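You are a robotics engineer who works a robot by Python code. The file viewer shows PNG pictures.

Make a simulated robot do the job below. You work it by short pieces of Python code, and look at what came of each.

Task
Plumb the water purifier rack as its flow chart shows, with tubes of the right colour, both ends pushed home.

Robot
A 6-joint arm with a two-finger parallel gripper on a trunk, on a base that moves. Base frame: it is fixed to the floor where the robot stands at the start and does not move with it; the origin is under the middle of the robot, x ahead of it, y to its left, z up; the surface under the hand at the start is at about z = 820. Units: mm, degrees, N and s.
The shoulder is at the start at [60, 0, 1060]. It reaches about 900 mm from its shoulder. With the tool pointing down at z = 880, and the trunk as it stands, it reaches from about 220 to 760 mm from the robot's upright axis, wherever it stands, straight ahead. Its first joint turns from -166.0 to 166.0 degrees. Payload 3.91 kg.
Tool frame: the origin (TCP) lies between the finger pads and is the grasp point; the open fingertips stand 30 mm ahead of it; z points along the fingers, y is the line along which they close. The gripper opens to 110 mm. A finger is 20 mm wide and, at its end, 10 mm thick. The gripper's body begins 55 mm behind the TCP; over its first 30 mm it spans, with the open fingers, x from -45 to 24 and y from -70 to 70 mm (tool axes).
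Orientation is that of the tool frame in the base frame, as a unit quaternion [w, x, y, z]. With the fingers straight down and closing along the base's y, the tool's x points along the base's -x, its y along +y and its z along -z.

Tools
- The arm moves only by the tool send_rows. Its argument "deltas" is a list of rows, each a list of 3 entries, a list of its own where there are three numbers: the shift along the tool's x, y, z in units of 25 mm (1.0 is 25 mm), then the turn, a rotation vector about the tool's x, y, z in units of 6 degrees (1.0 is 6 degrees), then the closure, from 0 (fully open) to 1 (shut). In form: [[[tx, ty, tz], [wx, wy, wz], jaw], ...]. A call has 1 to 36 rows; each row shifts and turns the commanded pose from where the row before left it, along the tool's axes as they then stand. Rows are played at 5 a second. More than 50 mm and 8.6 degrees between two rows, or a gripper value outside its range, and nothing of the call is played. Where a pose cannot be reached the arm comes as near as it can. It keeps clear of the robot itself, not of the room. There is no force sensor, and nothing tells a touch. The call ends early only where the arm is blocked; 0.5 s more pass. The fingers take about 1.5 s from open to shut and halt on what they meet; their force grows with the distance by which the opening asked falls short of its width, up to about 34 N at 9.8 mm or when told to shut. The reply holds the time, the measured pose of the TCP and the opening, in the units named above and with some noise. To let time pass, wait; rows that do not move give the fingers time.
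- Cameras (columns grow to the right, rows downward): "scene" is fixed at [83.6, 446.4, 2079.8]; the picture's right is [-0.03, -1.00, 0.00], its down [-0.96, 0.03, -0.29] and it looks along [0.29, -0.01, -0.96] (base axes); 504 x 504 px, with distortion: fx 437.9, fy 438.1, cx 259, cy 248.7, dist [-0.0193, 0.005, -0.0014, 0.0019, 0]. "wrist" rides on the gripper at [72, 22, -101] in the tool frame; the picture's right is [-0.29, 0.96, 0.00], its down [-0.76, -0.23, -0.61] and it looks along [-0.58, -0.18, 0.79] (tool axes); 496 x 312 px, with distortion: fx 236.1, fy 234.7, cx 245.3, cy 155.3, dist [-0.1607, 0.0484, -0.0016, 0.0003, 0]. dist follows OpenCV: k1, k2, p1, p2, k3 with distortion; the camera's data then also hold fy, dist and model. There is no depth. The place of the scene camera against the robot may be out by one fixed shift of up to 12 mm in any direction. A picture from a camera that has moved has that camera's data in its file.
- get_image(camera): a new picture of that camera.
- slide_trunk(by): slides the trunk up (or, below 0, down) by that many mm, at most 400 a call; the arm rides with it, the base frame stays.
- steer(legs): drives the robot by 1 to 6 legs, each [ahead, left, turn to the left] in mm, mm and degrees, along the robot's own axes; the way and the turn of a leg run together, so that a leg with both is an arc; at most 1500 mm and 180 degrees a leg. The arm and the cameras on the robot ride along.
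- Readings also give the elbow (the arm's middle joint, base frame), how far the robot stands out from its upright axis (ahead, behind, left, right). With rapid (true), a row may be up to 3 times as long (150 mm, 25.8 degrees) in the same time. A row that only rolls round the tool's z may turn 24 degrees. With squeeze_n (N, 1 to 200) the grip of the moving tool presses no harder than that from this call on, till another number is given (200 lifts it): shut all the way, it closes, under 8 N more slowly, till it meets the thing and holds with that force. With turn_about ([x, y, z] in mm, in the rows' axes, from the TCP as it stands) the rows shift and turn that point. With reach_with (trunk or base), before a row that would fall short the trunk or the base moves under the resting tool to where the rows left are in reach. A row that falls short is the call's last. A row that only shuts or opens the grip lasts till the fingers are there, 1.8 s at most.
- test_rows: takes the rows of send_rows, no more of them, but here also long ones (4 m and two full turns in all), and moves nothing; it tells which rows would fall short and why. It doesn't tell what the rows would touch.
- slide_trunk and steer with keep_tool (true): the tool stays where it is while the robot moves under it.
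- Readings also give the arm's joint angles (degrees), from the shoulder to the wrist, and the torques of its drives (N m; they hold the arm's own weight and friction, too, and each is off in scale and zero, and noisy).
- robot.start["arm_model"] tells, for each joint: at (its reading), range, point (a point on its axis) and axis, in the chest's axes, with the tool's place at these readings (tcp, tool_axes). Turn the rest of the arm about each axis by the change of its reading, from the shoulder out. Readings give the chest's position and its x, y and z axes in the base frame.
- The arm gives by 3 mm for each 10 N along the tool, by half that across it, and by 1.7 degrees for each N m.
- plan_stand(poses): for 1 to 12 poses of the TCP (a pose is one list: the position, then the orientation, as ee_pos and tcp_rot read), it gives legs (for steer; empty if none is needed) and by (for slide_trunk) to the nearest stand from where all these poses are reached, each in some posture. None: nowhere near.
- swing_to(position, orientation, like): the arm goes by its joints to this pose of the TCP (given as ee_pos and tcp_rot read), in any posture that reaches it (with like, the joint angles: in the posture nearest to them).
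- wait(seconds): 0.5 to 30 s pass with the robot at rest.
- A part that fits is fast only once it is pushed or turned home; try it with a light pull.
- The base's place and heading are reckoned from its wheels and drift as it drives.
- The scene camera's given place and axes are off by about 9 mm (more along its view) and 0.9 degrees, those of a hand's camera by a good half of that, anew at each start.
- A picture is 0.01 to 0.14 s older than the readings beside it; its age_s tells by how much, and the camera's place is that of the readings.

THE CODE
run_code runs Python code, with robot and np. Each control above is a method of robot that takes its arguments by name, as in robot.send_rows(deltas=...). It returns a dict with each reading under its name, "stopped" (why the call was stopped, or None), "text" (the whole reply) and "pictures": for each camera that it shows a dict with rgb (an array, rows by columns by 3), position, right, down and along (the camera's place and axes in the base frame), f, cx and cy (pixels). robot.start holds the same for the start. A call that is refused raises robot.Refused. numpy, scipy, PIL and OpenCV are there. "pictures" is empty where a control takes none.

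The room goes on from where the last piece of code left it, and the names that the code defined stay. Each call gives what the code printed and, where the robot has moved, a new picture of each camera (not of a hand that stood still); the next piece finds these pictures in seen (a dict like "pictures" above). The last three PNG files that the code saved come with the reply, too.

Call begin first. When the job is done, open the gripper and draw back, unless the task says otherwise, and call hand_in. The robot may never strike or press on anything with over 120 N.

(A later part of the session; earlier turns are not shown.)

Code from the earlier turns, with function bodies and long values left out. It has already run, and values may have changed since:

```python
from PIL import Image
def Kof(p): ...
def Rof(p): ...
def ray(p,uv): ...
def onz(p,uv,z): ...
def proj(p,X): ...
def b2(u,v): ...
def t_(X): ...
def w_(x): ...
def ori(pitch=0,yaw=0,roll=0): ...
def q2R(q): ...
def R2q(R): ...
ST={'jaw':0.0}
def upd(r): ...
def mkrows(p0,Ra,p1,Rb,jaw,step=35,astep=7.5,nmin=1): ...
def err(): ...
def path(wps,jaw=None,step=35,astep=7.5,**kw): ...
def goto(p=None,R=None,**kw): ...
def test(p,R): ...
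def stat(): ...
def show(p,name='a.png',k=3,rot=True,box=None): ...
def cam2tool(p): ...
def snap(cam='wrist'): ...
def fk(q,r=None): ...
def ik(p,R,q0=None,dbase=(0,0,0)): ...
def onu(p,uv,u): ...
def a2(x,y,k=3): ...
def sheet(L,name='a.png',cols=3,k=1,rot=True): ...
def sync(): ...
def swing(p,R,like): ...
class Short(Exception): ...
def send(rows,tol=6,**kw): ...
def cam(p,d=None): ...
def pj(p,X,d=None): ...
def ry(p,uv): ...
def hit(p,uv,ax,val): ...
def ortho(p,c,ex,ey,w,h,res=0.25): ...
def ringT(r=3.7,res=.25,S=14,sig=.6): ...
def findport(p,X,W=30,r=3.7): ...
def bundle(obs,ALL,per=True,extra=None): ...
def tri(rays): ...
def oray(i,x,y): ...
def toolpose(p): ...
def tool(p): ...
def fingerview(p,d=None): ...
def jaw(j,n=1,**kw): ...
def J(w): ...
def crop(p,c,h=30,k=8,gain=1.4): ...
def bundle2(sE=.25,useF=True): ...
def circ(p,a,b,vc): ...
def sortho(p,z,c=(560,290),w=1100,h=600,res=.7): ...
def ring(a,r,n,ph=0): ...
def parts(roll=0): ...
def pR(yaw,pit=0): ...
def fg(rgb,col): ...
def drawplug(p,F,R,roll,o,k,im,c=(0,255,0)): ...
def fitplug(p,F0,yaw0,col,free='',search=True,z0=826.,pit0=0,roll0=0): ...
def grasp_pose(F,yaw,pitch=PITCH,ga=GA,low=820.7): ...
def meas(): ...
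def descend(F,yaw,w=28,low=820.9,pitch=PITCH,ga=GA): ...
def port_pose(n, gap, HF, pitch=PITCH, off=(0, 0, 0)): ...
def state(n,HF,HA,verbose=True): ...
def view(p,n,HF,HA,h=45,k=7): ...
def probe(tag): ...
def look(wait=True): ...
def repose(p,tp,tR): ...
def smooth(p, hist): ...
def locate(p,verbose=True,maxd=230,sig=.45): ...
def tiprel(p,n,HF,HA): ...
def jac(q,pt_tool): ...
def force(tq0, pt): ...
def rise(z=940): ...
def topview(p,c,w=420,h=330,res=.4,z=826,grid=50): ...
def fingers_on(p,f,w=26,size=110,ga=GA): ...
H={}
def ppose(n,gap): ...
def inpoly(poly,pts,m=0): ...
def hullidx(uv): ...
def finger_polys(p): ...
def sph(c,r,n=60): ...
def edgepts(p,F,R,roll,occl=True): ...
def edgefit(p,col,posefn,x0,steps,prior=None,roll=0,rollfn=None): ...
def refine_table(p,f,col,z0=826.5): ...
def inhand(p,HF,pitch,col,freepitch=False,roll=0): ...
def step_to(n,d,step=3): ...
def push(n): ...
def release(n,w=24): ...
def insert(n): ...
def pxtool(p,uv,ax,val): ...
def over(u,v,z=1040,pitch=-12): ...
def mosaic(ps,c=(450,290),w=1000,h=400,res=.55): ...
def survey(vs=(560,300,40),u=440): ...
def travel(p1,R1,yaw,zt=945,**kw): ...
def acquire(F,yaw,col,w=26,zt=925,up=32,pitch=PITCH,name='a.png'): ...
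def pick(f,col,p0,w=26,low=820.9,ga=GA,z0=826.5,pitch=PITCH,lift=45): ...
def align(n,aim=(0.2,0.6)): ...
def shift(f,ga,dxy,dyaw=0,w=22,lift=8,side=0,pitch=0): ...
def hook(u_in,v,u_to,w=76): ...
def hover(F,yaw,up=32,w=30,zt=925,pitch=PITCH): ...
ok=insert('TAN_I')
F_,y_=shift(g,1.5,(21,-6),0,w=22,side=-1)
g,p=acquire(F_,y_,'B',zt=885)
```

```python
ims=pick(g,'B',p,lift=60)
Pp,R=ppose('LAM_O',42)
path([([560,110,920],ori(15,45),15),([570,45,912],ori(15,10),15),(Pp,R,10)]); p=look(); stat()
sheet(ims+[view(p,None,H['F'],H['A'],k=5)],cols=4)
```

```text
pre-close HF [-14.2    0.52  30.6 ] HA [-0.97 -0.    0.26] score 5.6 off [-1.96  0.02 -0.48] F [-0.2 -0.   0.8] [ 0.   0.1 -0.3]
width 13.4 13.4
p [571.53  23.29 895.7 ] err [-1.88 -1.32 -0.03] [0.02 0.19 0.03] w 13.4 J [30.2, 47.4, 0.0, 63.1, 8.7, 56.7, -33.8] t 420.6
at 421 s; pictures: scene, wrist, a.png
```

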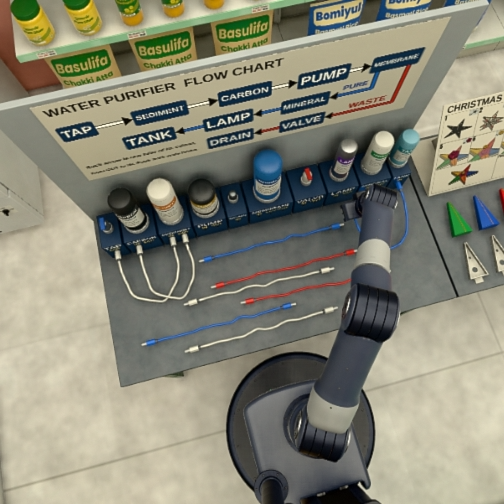

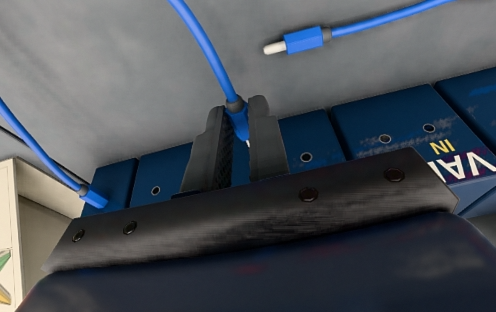

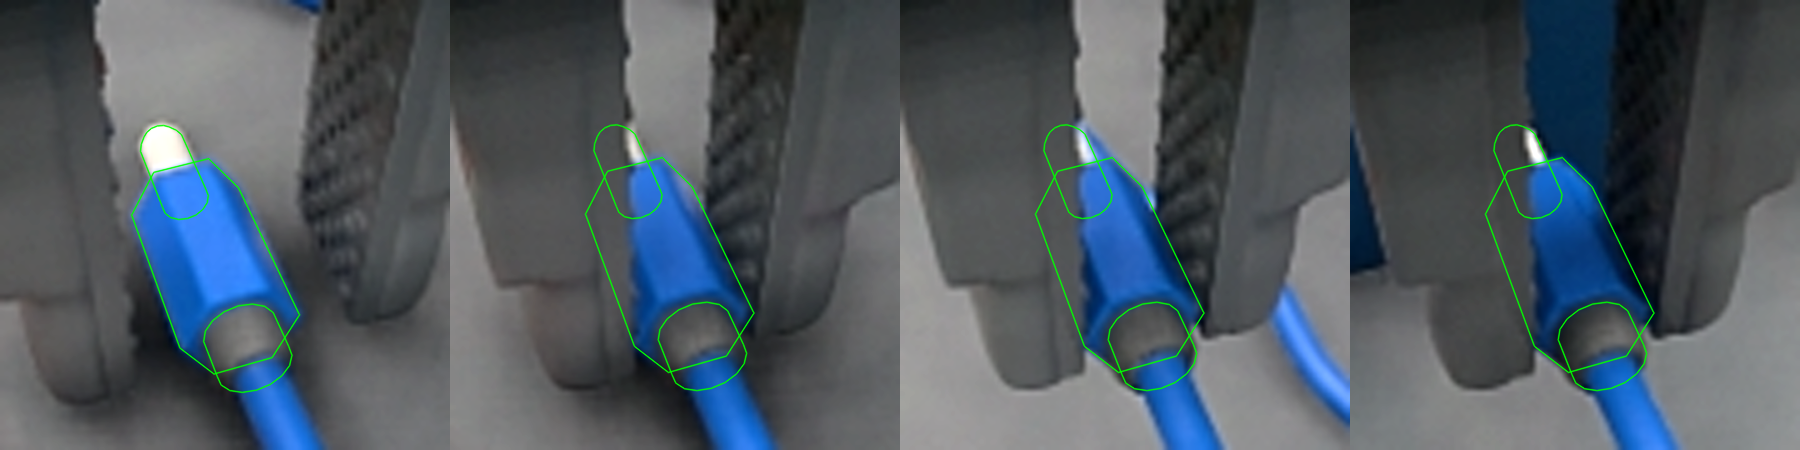

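```python
ok=insert('LAM_O')
if ok: g,p=acquire([565,62],-90,'B',zt=950)
```

```text
in hand [-14.58   0.32  30.7 ] [0.4  0.32] 3.95 w 13.4
  ports [('LAM_I', [-0.5, 0.5]), ('MIN_I', [-0.8, 0.2]), ('MIN_O', [-0.5, 0.2])]
tip [-5.2   0.43  0.08]
tip [-3.37  0.04  0.18]
  cmd 2.0 tip [ 2.8 -0.3 -0. ] F [-0.3 -0.9  0.1] w 13.4
  cmd 5.0 tip [ 4.7 -0.2  0.2] F [2.7 0.8 0.2] w 13.4
  cmd 8.0 tip [ 8.  -0.2  0.2] F [ 1.9 -0.3  0.6] w 13.4
  cmd 13.0 tip [ 9.8 -0.2  0.3] F [ 7.1 -0.2  0.7] w 13.4
  cmd 17.0 tip [13.4 -0.1  0.1] F [ 9.   0.6 -0.5] w 13.4
  cmd 20.0 tip [15.4 -0.1  0.1] F [10.7  0.4  0.3] w 13.4
  cmd 23.0 tip [15.3 -0.2  0.3] F [15.9 -0.   0.5] w 13.4
  cmd 25.0 tip [15.2 -0.1  0.1] F [20.  -0.8 -0.2] w 13.4
  cmd 27.0 tip [15.5 -0.1 -0.1] F [25.1 -0.5 -0.3] w 13.4
slip [-0.22  0.21] depth 15.2
  cmd 15.5 tip [15.4 -0.2  0.1] F [-0.8  1.1  2.1] w 13.4
  cmd 13.0 tip [15.4 -0.2  0.1] F [-5.4  0.2  2. ] w 13.4
  cmd 16.0 tip [15.3 -0.1  0. ] F [-0.6  0.7  1. ] w 13.4
LAM_O {'depth': np.float64(15.2), 'push': np.float64(25.1), 'pull': np.float64(-5.4), 'ok': np.True_}
region [563.38  62.52 826.5 ] -90.4 363 edge [563.57  62.99 826.5 ] -90.7 5.53
at 446 s; pictures: scene, wrist, b.png, a.png
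```

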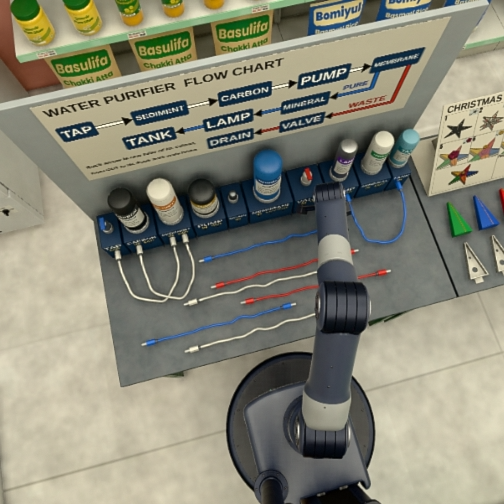

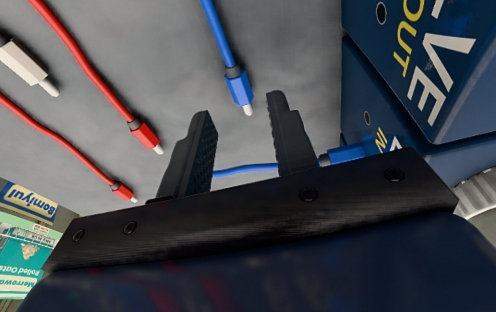

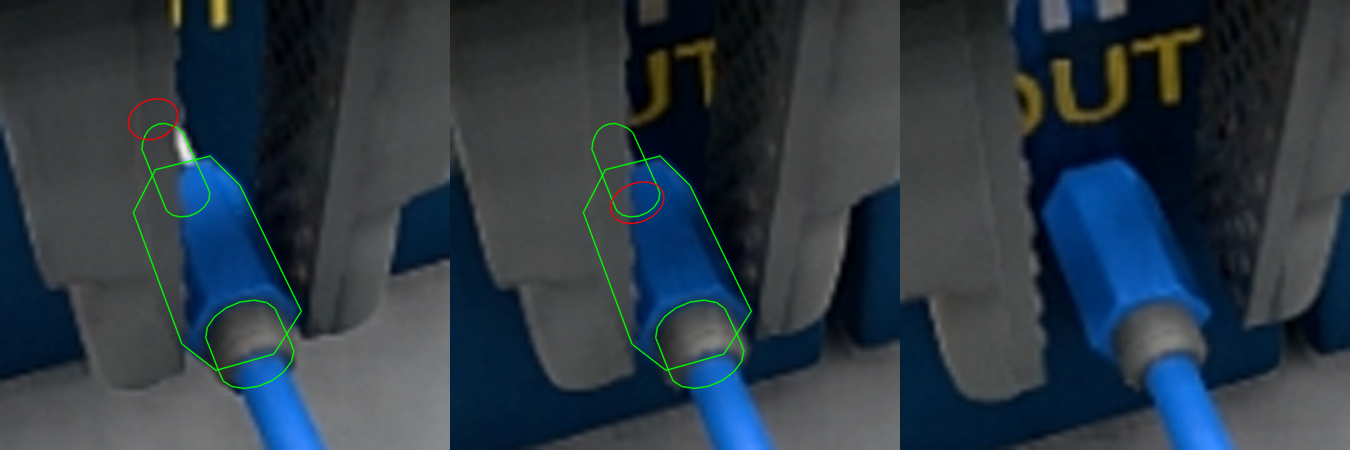

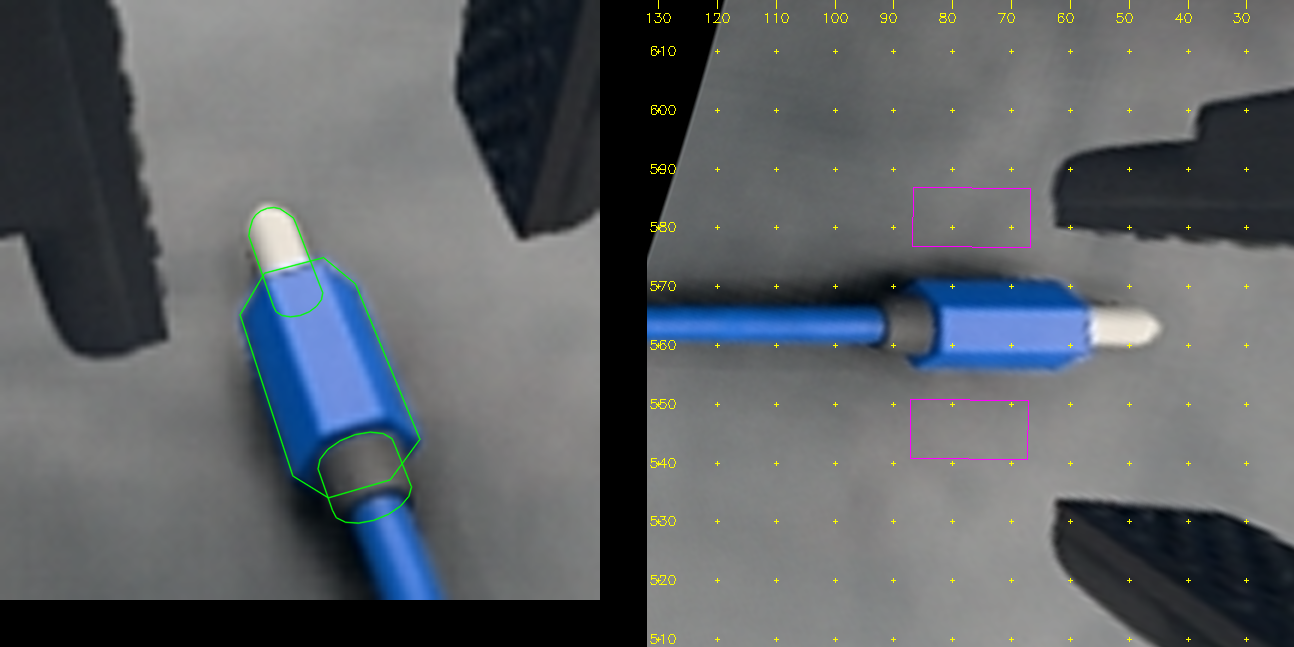

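```python
ims=pick(g,'B',p,lift=90)
Pp,R=ppose('MIN_O',36)
path([([570,30,948],ori(15,-70),18),([578,-30,945],ori(15,-35),18),([580,-72,925],ori(15,-5),15),(Pp,R,10)]); p=look(); stat()
sheet(ims+[view(p,None,H['F'],H['A'],k=5)],cols=4)
```

```text
pre-close HF [-13.5   -0.95  30.6 ] HA [-0.97 -0.    0.26] score 5.1 off [-2.23 -0.52 -0.6 ] F [-0.3  0.   0.4] [-0.2 -0.2 -0.5]
width 13.4 13.4
p [577.69 -74.76 895.1 ] err [-2.86 -0.25 -0.83] [ 0.02 -0.04 -0.2 ] w 13.4 J [38.0, 56.7, 0.0, 45.7, 9.9, 65.9, -40.5] t 459.4
at 459 s; pictures: scene, wrist, a.png
```

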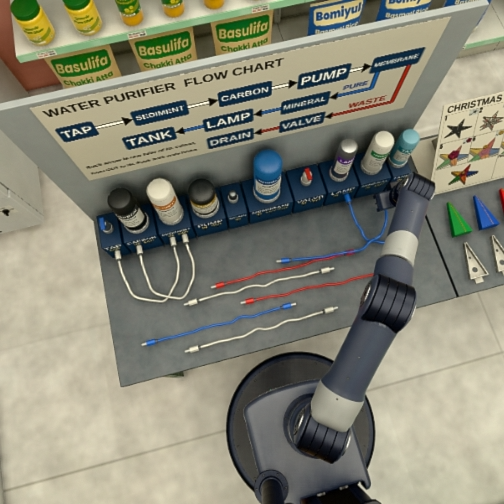

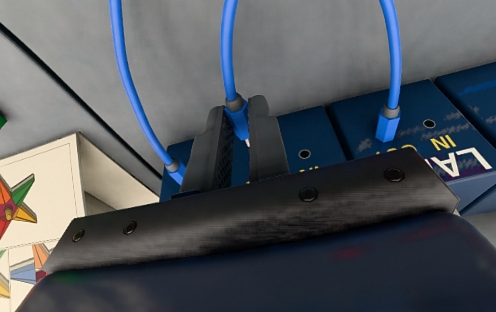

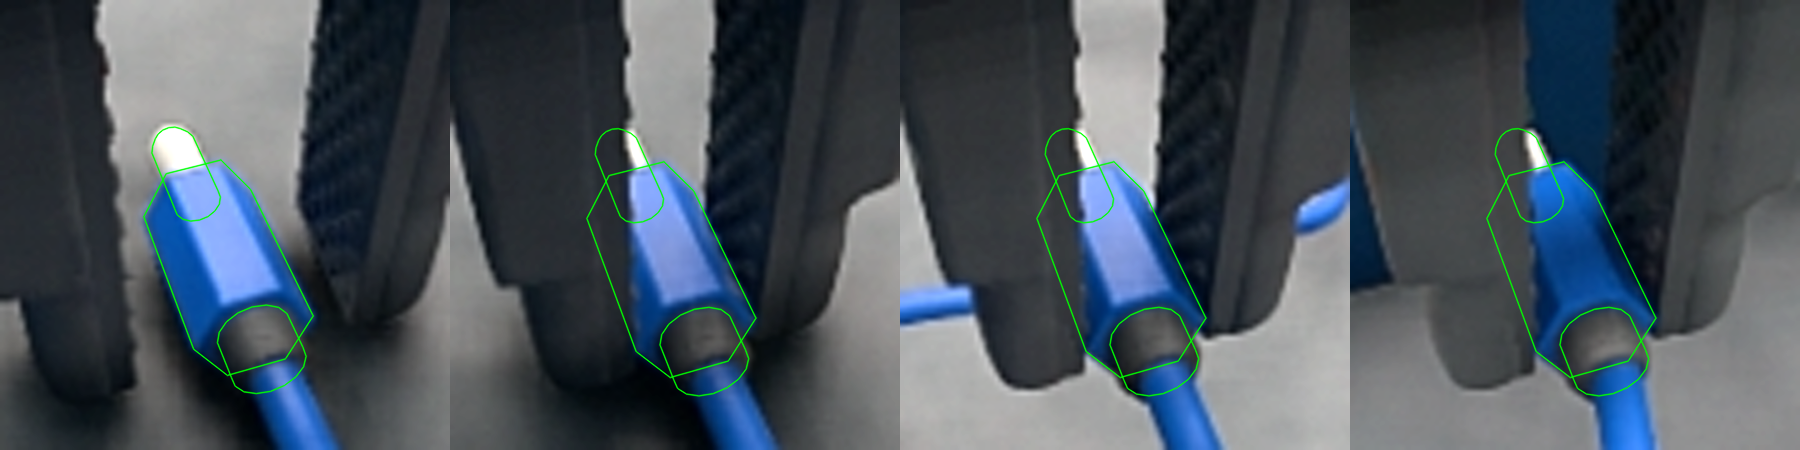

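```python
ST['cp']=ST['cp']+[-1.8,0,-.6]
ok=insert('MIN_O')
if ok:
    p=over(490,180,1000,-8); Image.fromarray(topview(p,(510,180),500,300)).save('a.png')
```

```text
in hand [-13.45   0.12  30.59] [-0.05  0.12] 3.8 w 13.4
  ports [('LAM_I', [-0.5, -0.2]), ('MIN_I', [-0.2, -0.2])]
tip [-4.48 -0.52  0.97]
tip [-3.32 -0.05  0.86]
  cmd 2.0 tip [1.6 0.1 0.5] F [-0.1  0.1  0.1] w 13.4
  cmd 5.0 tip [ 4.3  0.2 -0.5] F [2.1 1.5 1.9] w 13.4
  cmd 8.0 tip [ 5.9  0.1 -0.4] F [4.2 1.2 1. ] w 13.4
  cmd 13.0 tip [9.4 0.1 0.4] F [6.9 0.5 0. ] w 13.4
  cmd 17.0 tip [11.6  0.2 -0.2] F [11.6  1.4  2.3] w 13.4
  cmd 20.0 tip [15.4 -0.1 -0.2] F [9.  1.1 3.1] w 13.4
  cmd 23.0 tip [15.9 -0.  -0.4] F [16.9  0.4  1.9] w 13.4
  cmd 25.0 tip [16.  -0.  -0.5] F [19.8  1.3  0.3] w 13.4
  cmd 27.0 tip [15.9  0.1 -0.5] F [24.3  0.2  0.6] w 13.4
slip [-0.11  0.17] depth 15.8
  cmd 15.9 tip [15.8 -0.  -0.4] F [-0.3 -0.4  2.8] w 13.4
  cmd 13.4 tip [15.8 -0.2 -0.2] F [-8.3  1.4  3.2] w 13.4
  cmd 16.4 tip [16.   0.1 -0.5] F [0.2 1.8 2.1] w 13.4
MIN_O {'depth': np.float64(15.8), 'push': np.float64(24.3), 'pull': np.float64(-8.3), 'ok': np.True_}
at 483 s; pictures: scene, wrist, b.png, a.png
```

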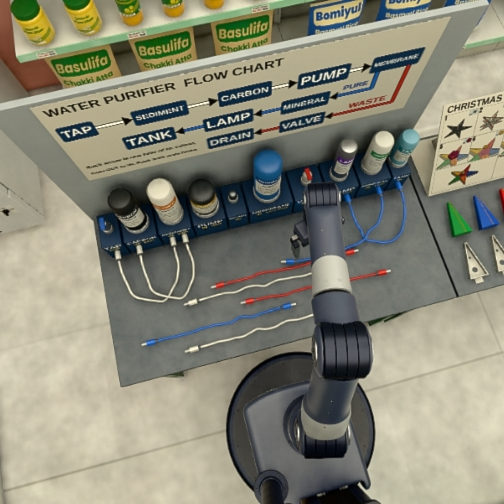

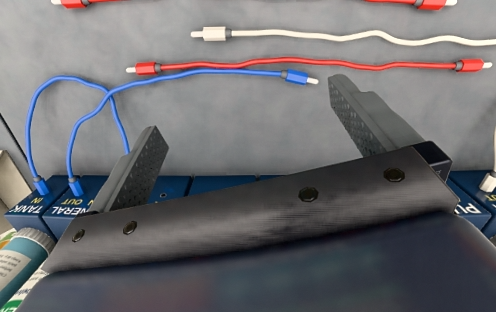

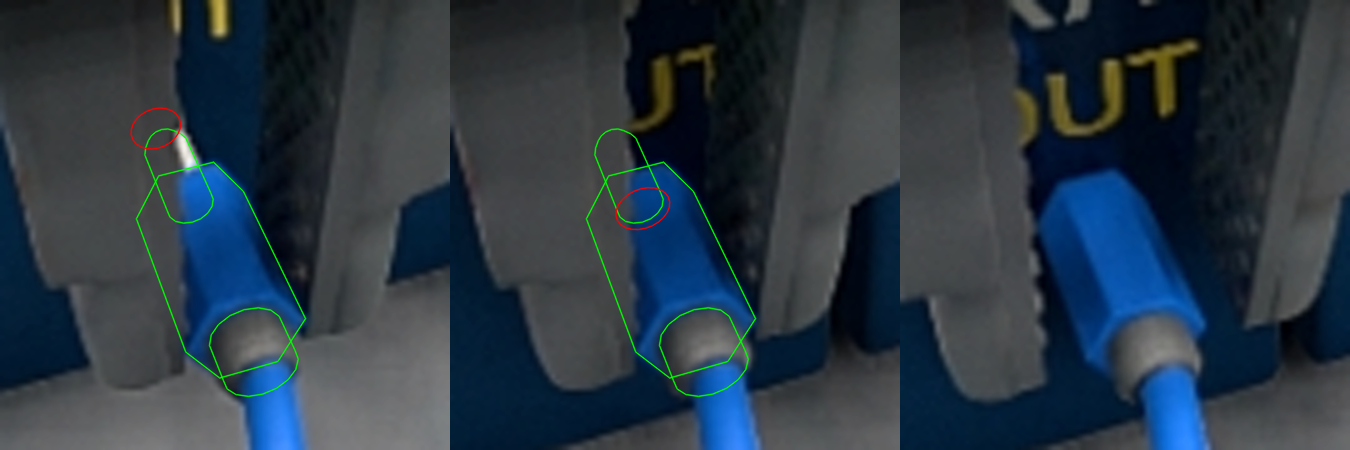

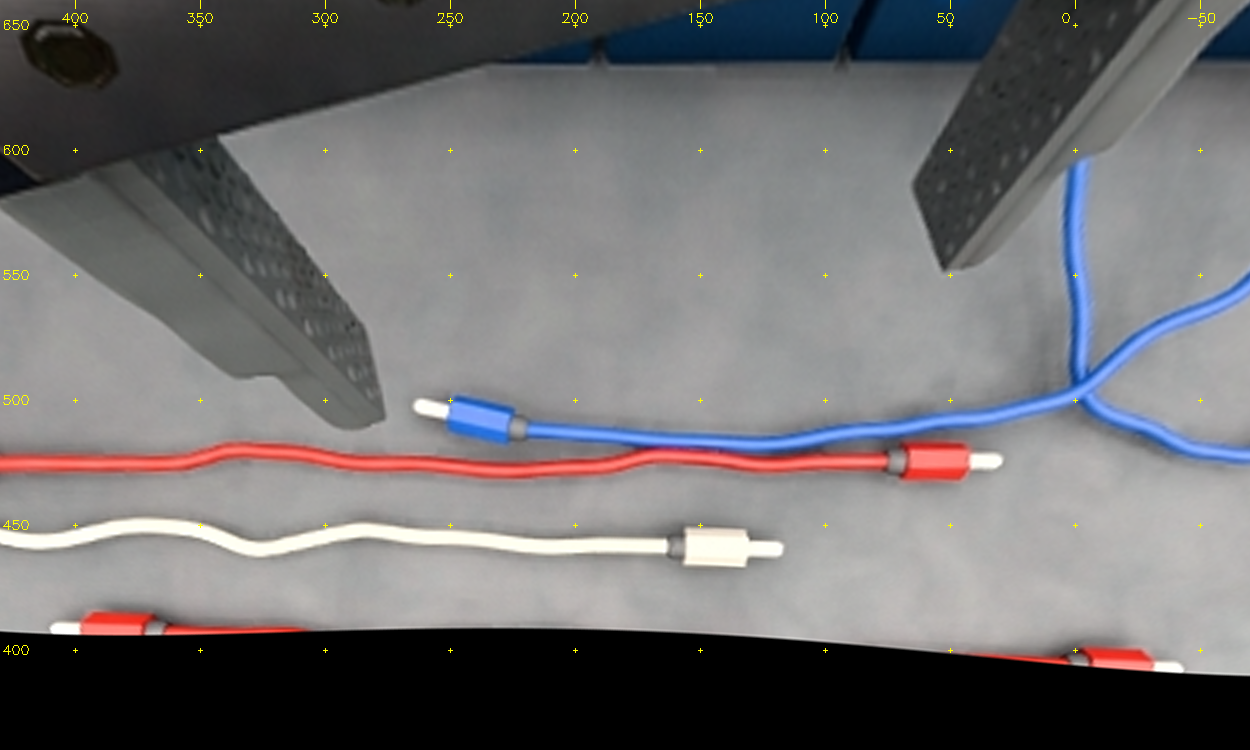

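```python
g,p=acquire([495,249],78,'B'); 
Image.fromarray(fingers_on(p,g,20,ga=-1)).save('b.png')
```

```text
region [494.29 248.58 826.5 ] 77.4 387 edge [494.27 248.55 826.5 ] 77.2 6.07
at 486 s; pictures: scene, wrist, a.png, b.png
```

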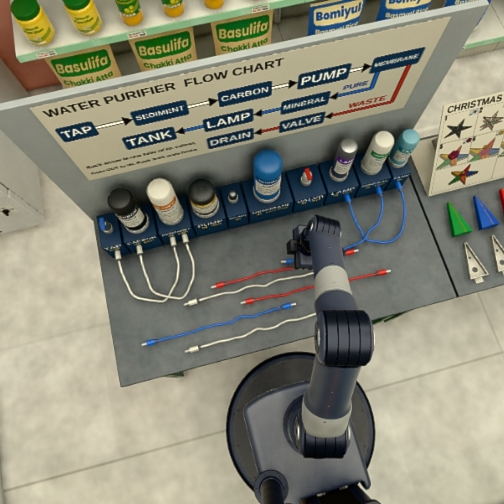

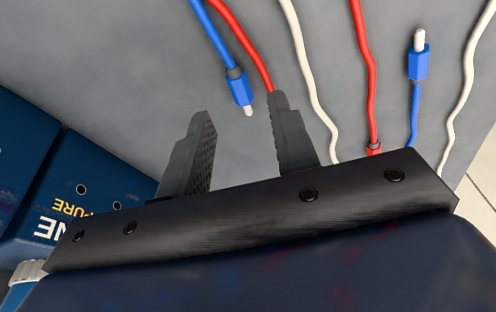

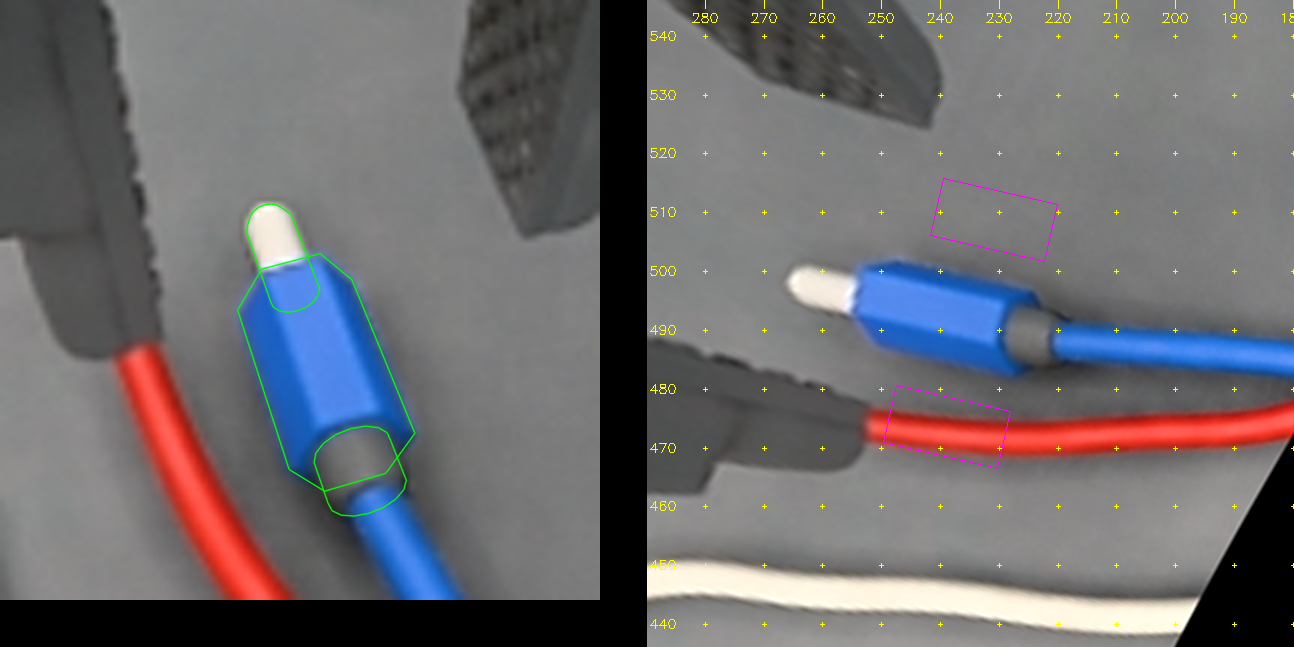

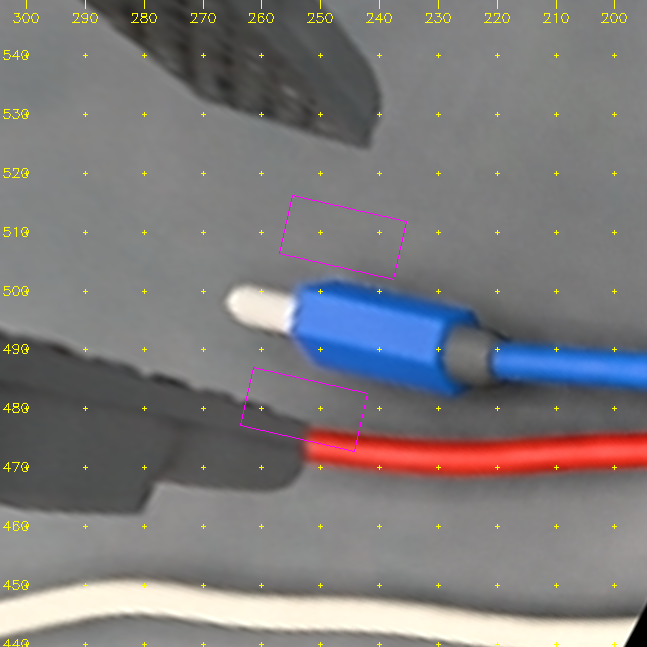

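```python
def shift(f,ga,dxy,dyaw=0,w=22,lift=8,side=0,pitch=0,wc=8,wo=26):
    Pp,R=grasp_pose(f['F']+pR(f['yaw'])[:,1]*side,f['yaw'],pitch,ga,821.5)
    goto(Pp+[0,0,24],R,jaw=J(w),step=15); p0=look(); goto(Pp+[0,0,17],R); p=look(); e=tool(smooth(p,[p0]))[0]-p['cp']; tq0=p['tq']
    goto(Pp-e,R,step=5); p=look(); Fo=force(tq0,np.array([0,0,30.])); print('F down',Fo.round(1),e)
    if np.linalg.norm(Fo)>6: goto(Pp+[0,0,30]); raise Short('touch')
    jaw(J(wc)); print('w',ST['w']); R2=ori(pitch,f['yaw']+dyaw); G=Pp-e+R[:,2]*30; P2=G+[*dxy,0]-R2[:,2]*30
    path([(Pp-e+[0,0,lift],R,6),(P2+[0,0,lift],R2,10),(P2+[0,0,.5],R2,4)]); jaw(J(wo)); goto(P2+[0,0,32],step=15)
    return (G+[*dxy,0]+pR(f['yaw']+dyaw)[:,0]*ga)[:2],f['yaw']+dyaw
F_,y_=shift(g,-12.5,(32,-8),0,w=14,wc=2,lift=3,wo=20)
g,p=acquire(F_,y_,'B',zt=885)
```

```text
F down [-0.1 -0.1 -0.4] [-0.26  1.14  1.01]
w 4.8
region [527.1  240.11 826.5 ] 72.5 383 edge [527.08 240.08 826.5 ] 72.6 6.1
at 497 s; pictures: scene, wrist, a.png
```

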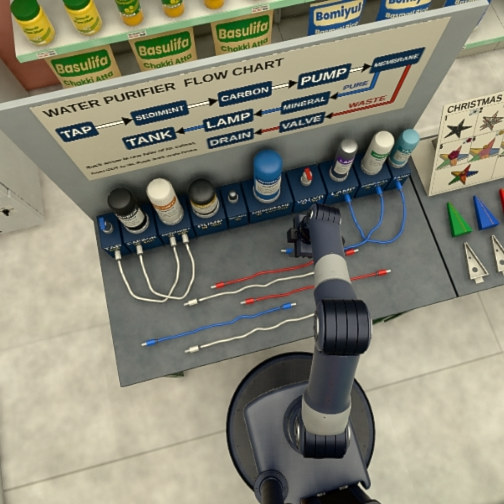

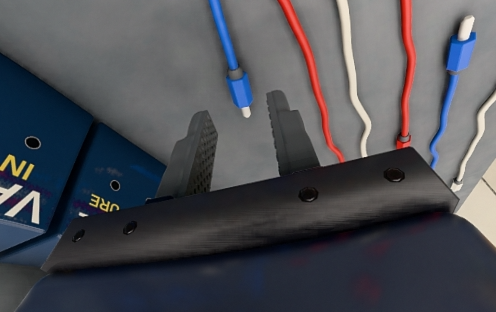

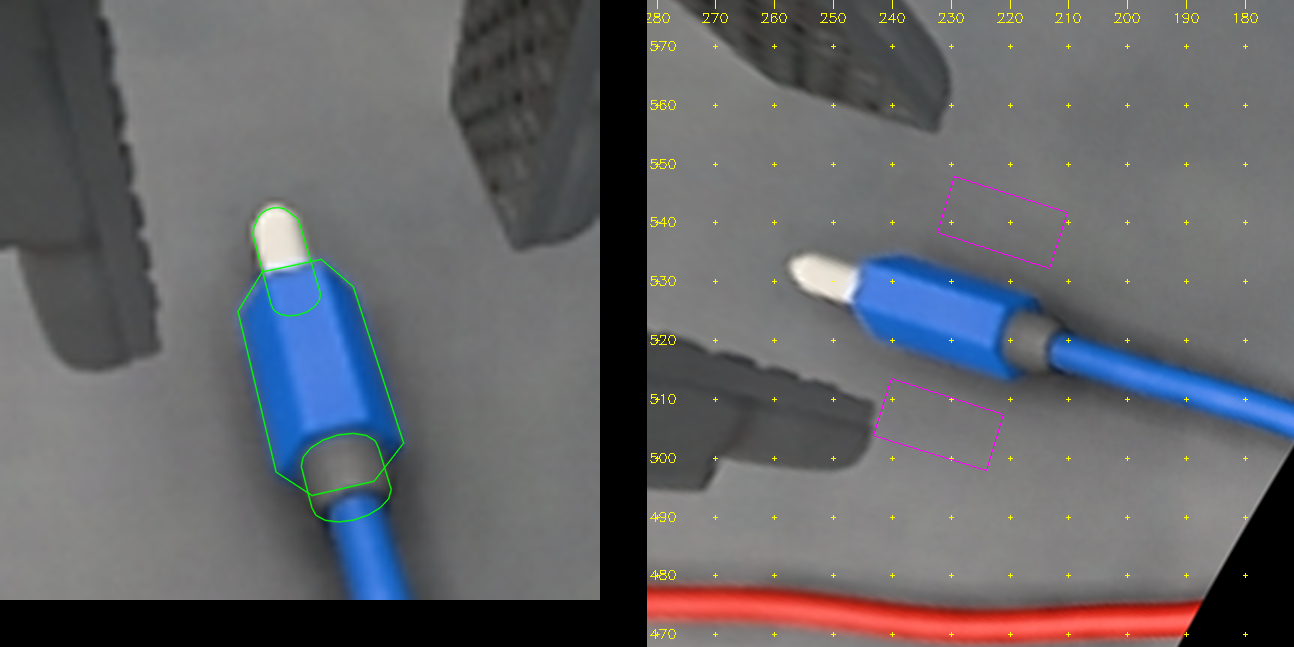

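```python
ims=pick(g,'B',p,lift=70)
Pp,R=ppose('LAM_I',38)
path([([565,160,930],ori(15,45),15),([575,85,920],ori(15,10),15),(Pp+[0,0,10],R,12),(Pp,R,10)]); p=look(); stat()
sheet(ims+[view(p,None,H['F'],H['A'],k=5)],cols=4)
```

```text
pre-close HF [-13.54   0.27  30.48] HA [-0.97  0.    0.25] score 5.5 off [-0.09 -1.18  0.38] F [-0.1 -0.  -0.2] [-0.2  0.  -0.3]
width 13.6 13.6
p [577.67  58.2  896.4 ] err [-0.22 -2.25  0.61] [-0.21  0.33  0.12] w 13.6 J [26.6, 45.6, 0.0, 66.0, 7.5, 55.2, -29.8] t 510.3
at 510 s; pictures: scene, wrist, a.png
```

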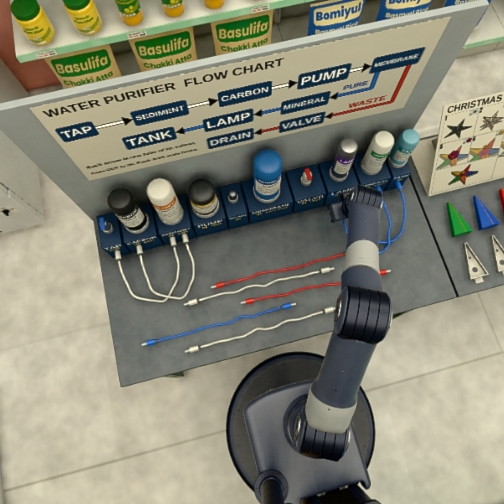

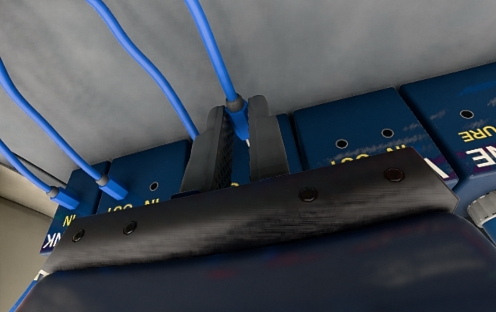

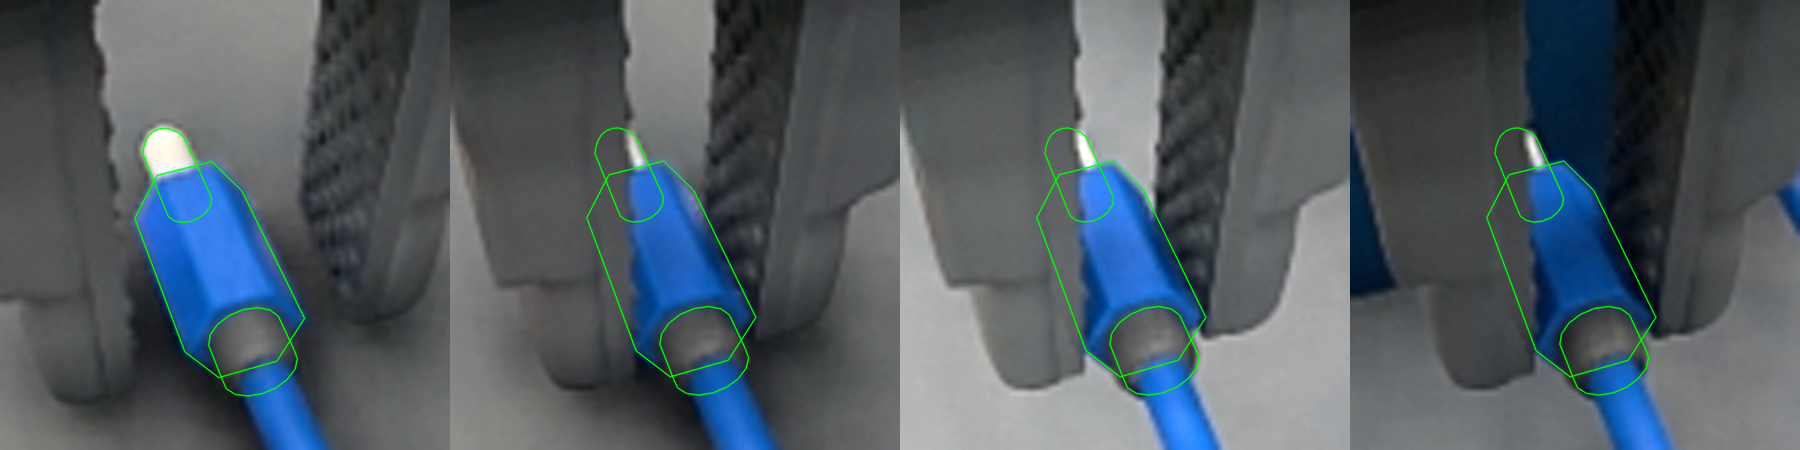

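```python
ok=insert('LAM_I')
if ok: ps=survey((20,300,560),420)
```

```text
in hand [-13.7    0.43  30.53] [0.17 0.43] 3.73 w 13.6
  ports [('MEM_P', [-0.5, 0.2]), ('VAL_I', [-0.5, 0.2]), ('VAL_O', [-0.2, 0.2]), ('MIN_I', [0.5, 0.2])]
tip [-5.29 -0.14  0.25]
tip [-3.25  0.44  0.39]
  cmd 2.0 tip [1.5 0.3 0.4] F [-0.1  0.1  0.2] w 13.6
  cmd 5.0 tip [3.5 0.1 0.8] F [2.3 1.6 0.5] w 13.6
  cmd 8.0 tip [6.1 0.1 0.8] F [ 3.2  1.6 -1.2] w 13.6
  cmd 13.0 tip [ 9.3 -0.1  0.8] F [6.9 1.2 0.1] w 13.6
  cmd 17.0 tip [10.7  0.   0.8] F [12.1  1.8 -0.1] w 13.6
  cmd 20.0 tip [14.8  0.1  0.6] F [ 9.8 -0.1  0.2] w 13.6
  cmd 23.0 tip [14.9  0.2  0.5] F [16.2 -0.4 -2. ] w 13.6
  cmd 25.0 tip [14.9  0.2  0.5] F [21.   0.2 -2.4] w 13.6
slip [-0.06  0.45] depth 14.8
  cmd 14.9 tip [14.9  0.1  0.4] F [ 0.7  0.6 -1.9] w 13.6
  cmd 12.4 tip [14.8  0.1  0.5] F [-7.3  0.7  0.5] w 13.6
  cmd 15.4 tip [14.7  0.1  0.6] F [-1.1  0.5  0.8] w 13.6
LAM_I {'depth': np.float64(14.8), 'push': np.float64(21.0), 'pull': np.float64(-7.3), 'ok': np.True_}
at 538 s; pictures: scene, wrist, b.png, a.png
```

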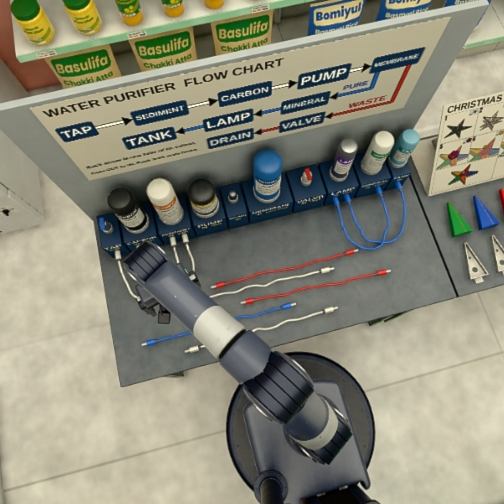

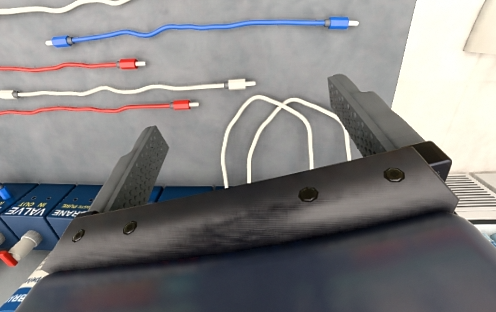

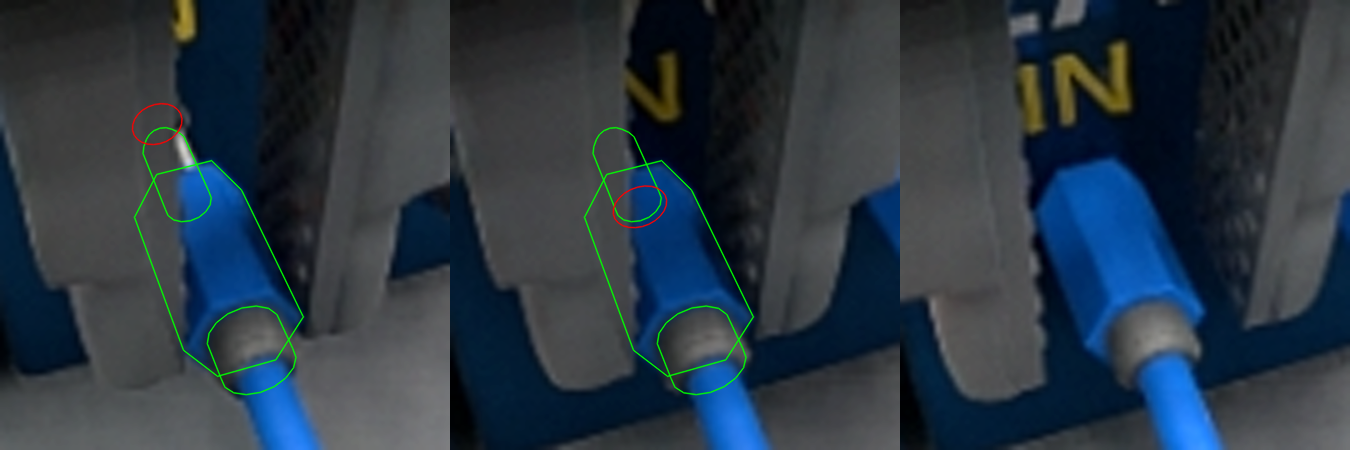

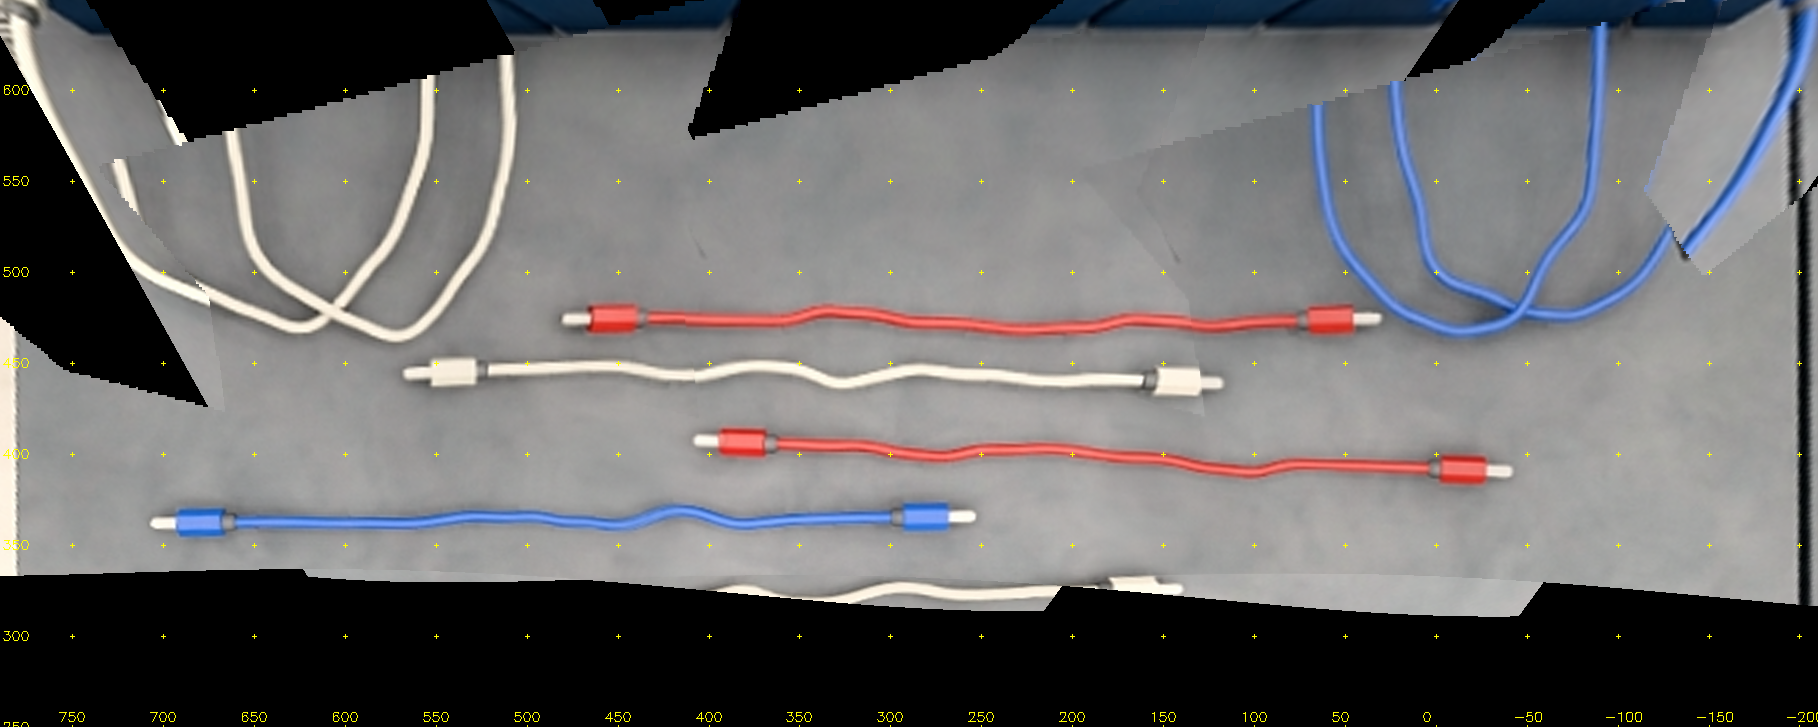

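```python
g,p=acquire([475,46],-90,'R',zt=950,w=24)
```

```text
region [475.94  45.54 826.5 ] -88.8 391 edge [476.06  45.57 826.5 ] -88.5 5.87
at 544 s; pictures: scene, wrist, a.png
```

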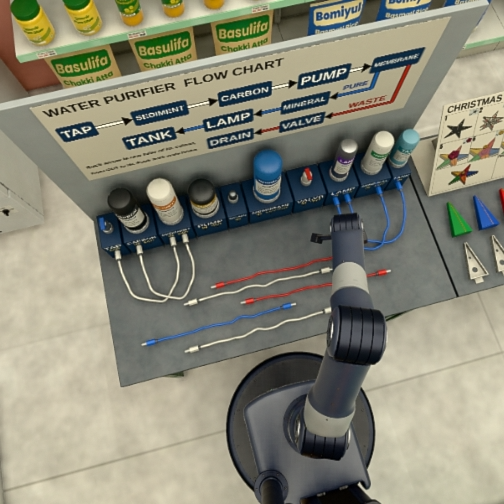

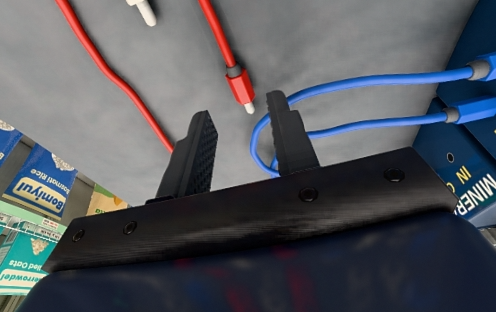

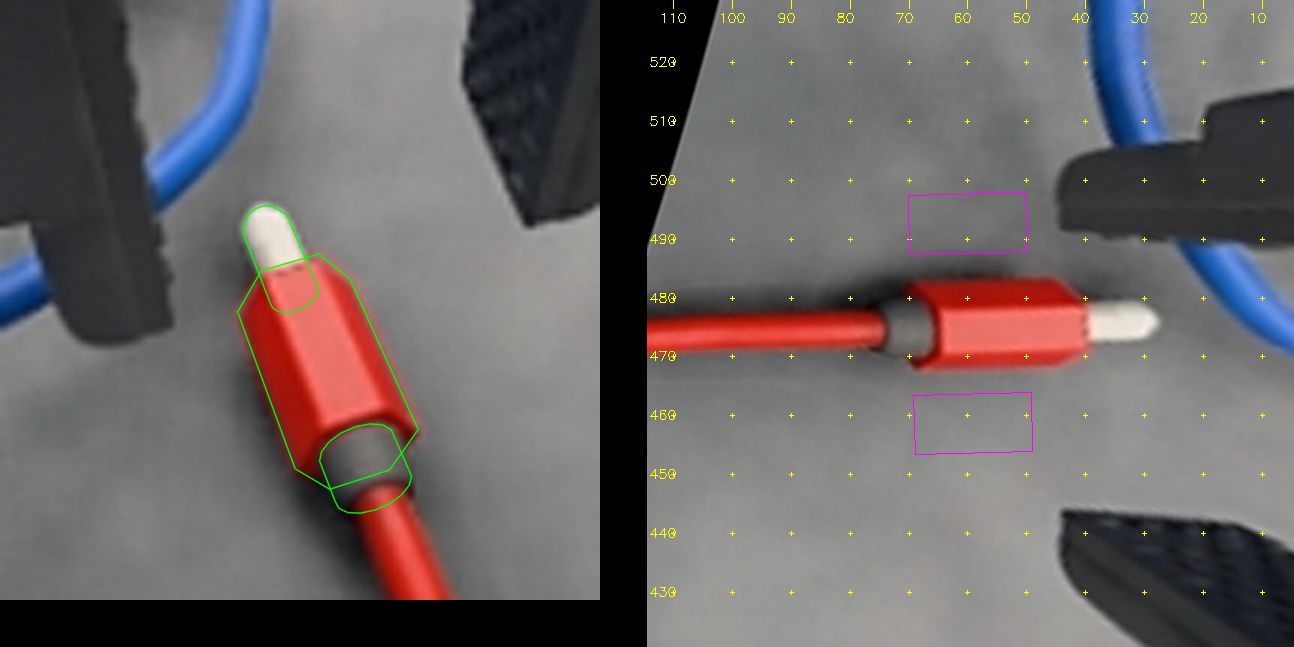

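```python
ims=pick(g,'R',p,lift=80,w=24)
Pp,R=ppose('VAL_O',34)
path([([545,90,940],ori(15,-55),15),([578,120,925],ori(15,-20),15),(Pp+[0,0,10],R,12),(Pp,R,10)]); p=look(); stat()
sheet(ims+[view(p,None,H['F'],H['A'],k=5)],cols=4)
```

```text
pre-close HF [-13.35   0.52  30.27] HA [-0.97 -0.    0.26] score 5.5 off [-1.72 -0.63  2.11] F [ 0.   0.1 -0.1] [-0.1  0.1 -0.4]
width 13.7 13.7
p [580.98 121.46 896.8 ] err [-0.86 -1.97  1.18] [-0.08  0.32  0.02] w 13.7 J [20.3, 42.5, 0.0, 71.4, 6.1, 52.2, -23.0] t 556.2
at 556 s; pictures: scene, wrist, a.png
```

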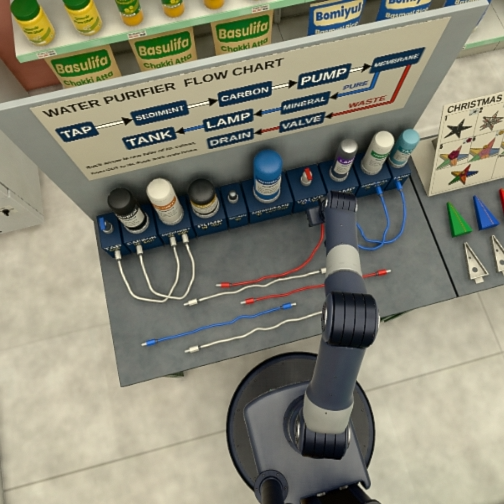

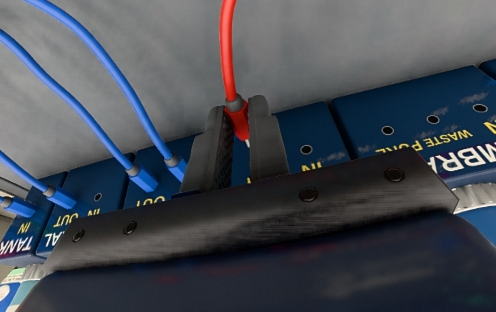

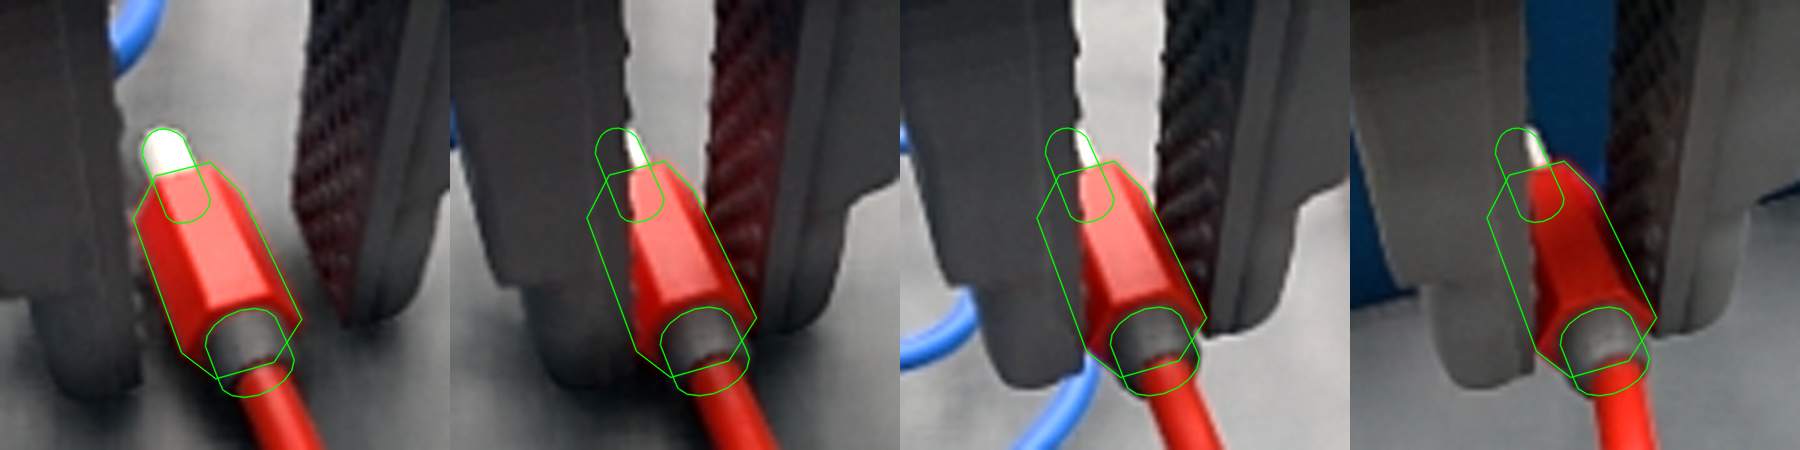

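```python
ok=insert('VAL_O')
if ok:
    p=over(490,400,1000,-8); Image.fromarray(topview(p,(510,400),500,300)).save('a.png')
```

```text
in hand [-13.61   0.21  30.34] [0.27 0.21] 4.47 w 13.7
  ports [('VAL_I', [-0.8, -0.2])]
tip [-5.26  0.74  0.05]
tip [-3.11 -0.14  0.7 ]
  cmd 2.0 tip [2.7 0.5 0.7] F [ 0.1 -0.3  1.3] w 13.7
  cmd 5.0 tip [ 4.5 -0.1 -0.3] F [ 1.8 -0.3  2.3] w 13.7
  cmd 8.0 tip [ 8.4  0.  -0.9] F [ 3.  -0.7  0.8] w 13.7
  cmd 13.0 tip [10.4  0.1 -0.5] F [7.5 0.1 0.5] w 13.7
  cmd 17.0 tip [13.8 -0.1 -0.1] F [ 8.1 -1.9  1.4] w 13.7
  cmd 20.0 tip [15.9 -0.1 -0.2] F [11.2 -2.   1.6] w 13.7
  cmd 23.0 tip [15.8 -0.  -0.4] F [16.1 -1.4  0.2] w 13.7
  cmd 25.0 tip [15.6 -0.1 -0.2] F [20.2 -2.1 -1.7] w 13.7
  cmd 27.0 tip [15.7 -0.2 -0.3] F [25.1 -1.4 -1.1] w 13.7
slip [-0.19  0.24] depth 15.5
  cmd 15.7 tip [15.9 -0.1 -0.5] F [ 1.8 -0.   4.6] w 13.7
  cmd 13.2 tip [15.7 -0.3 -0. ] F [-4.1 -0.5  5.2] w 13.7
  cmd 16.2 tip [15.7 -0.2 -0.2] F [ 2.2 -0.2  3.7] w 13.7
VAL_O {'depth': np.float64(15.5), 'push': np.float64(25.1), 'pull': np.float64(-4.1), 'ok': np.True_}
at 580 s; pictures: scene, wrist, b.png, a.png
```

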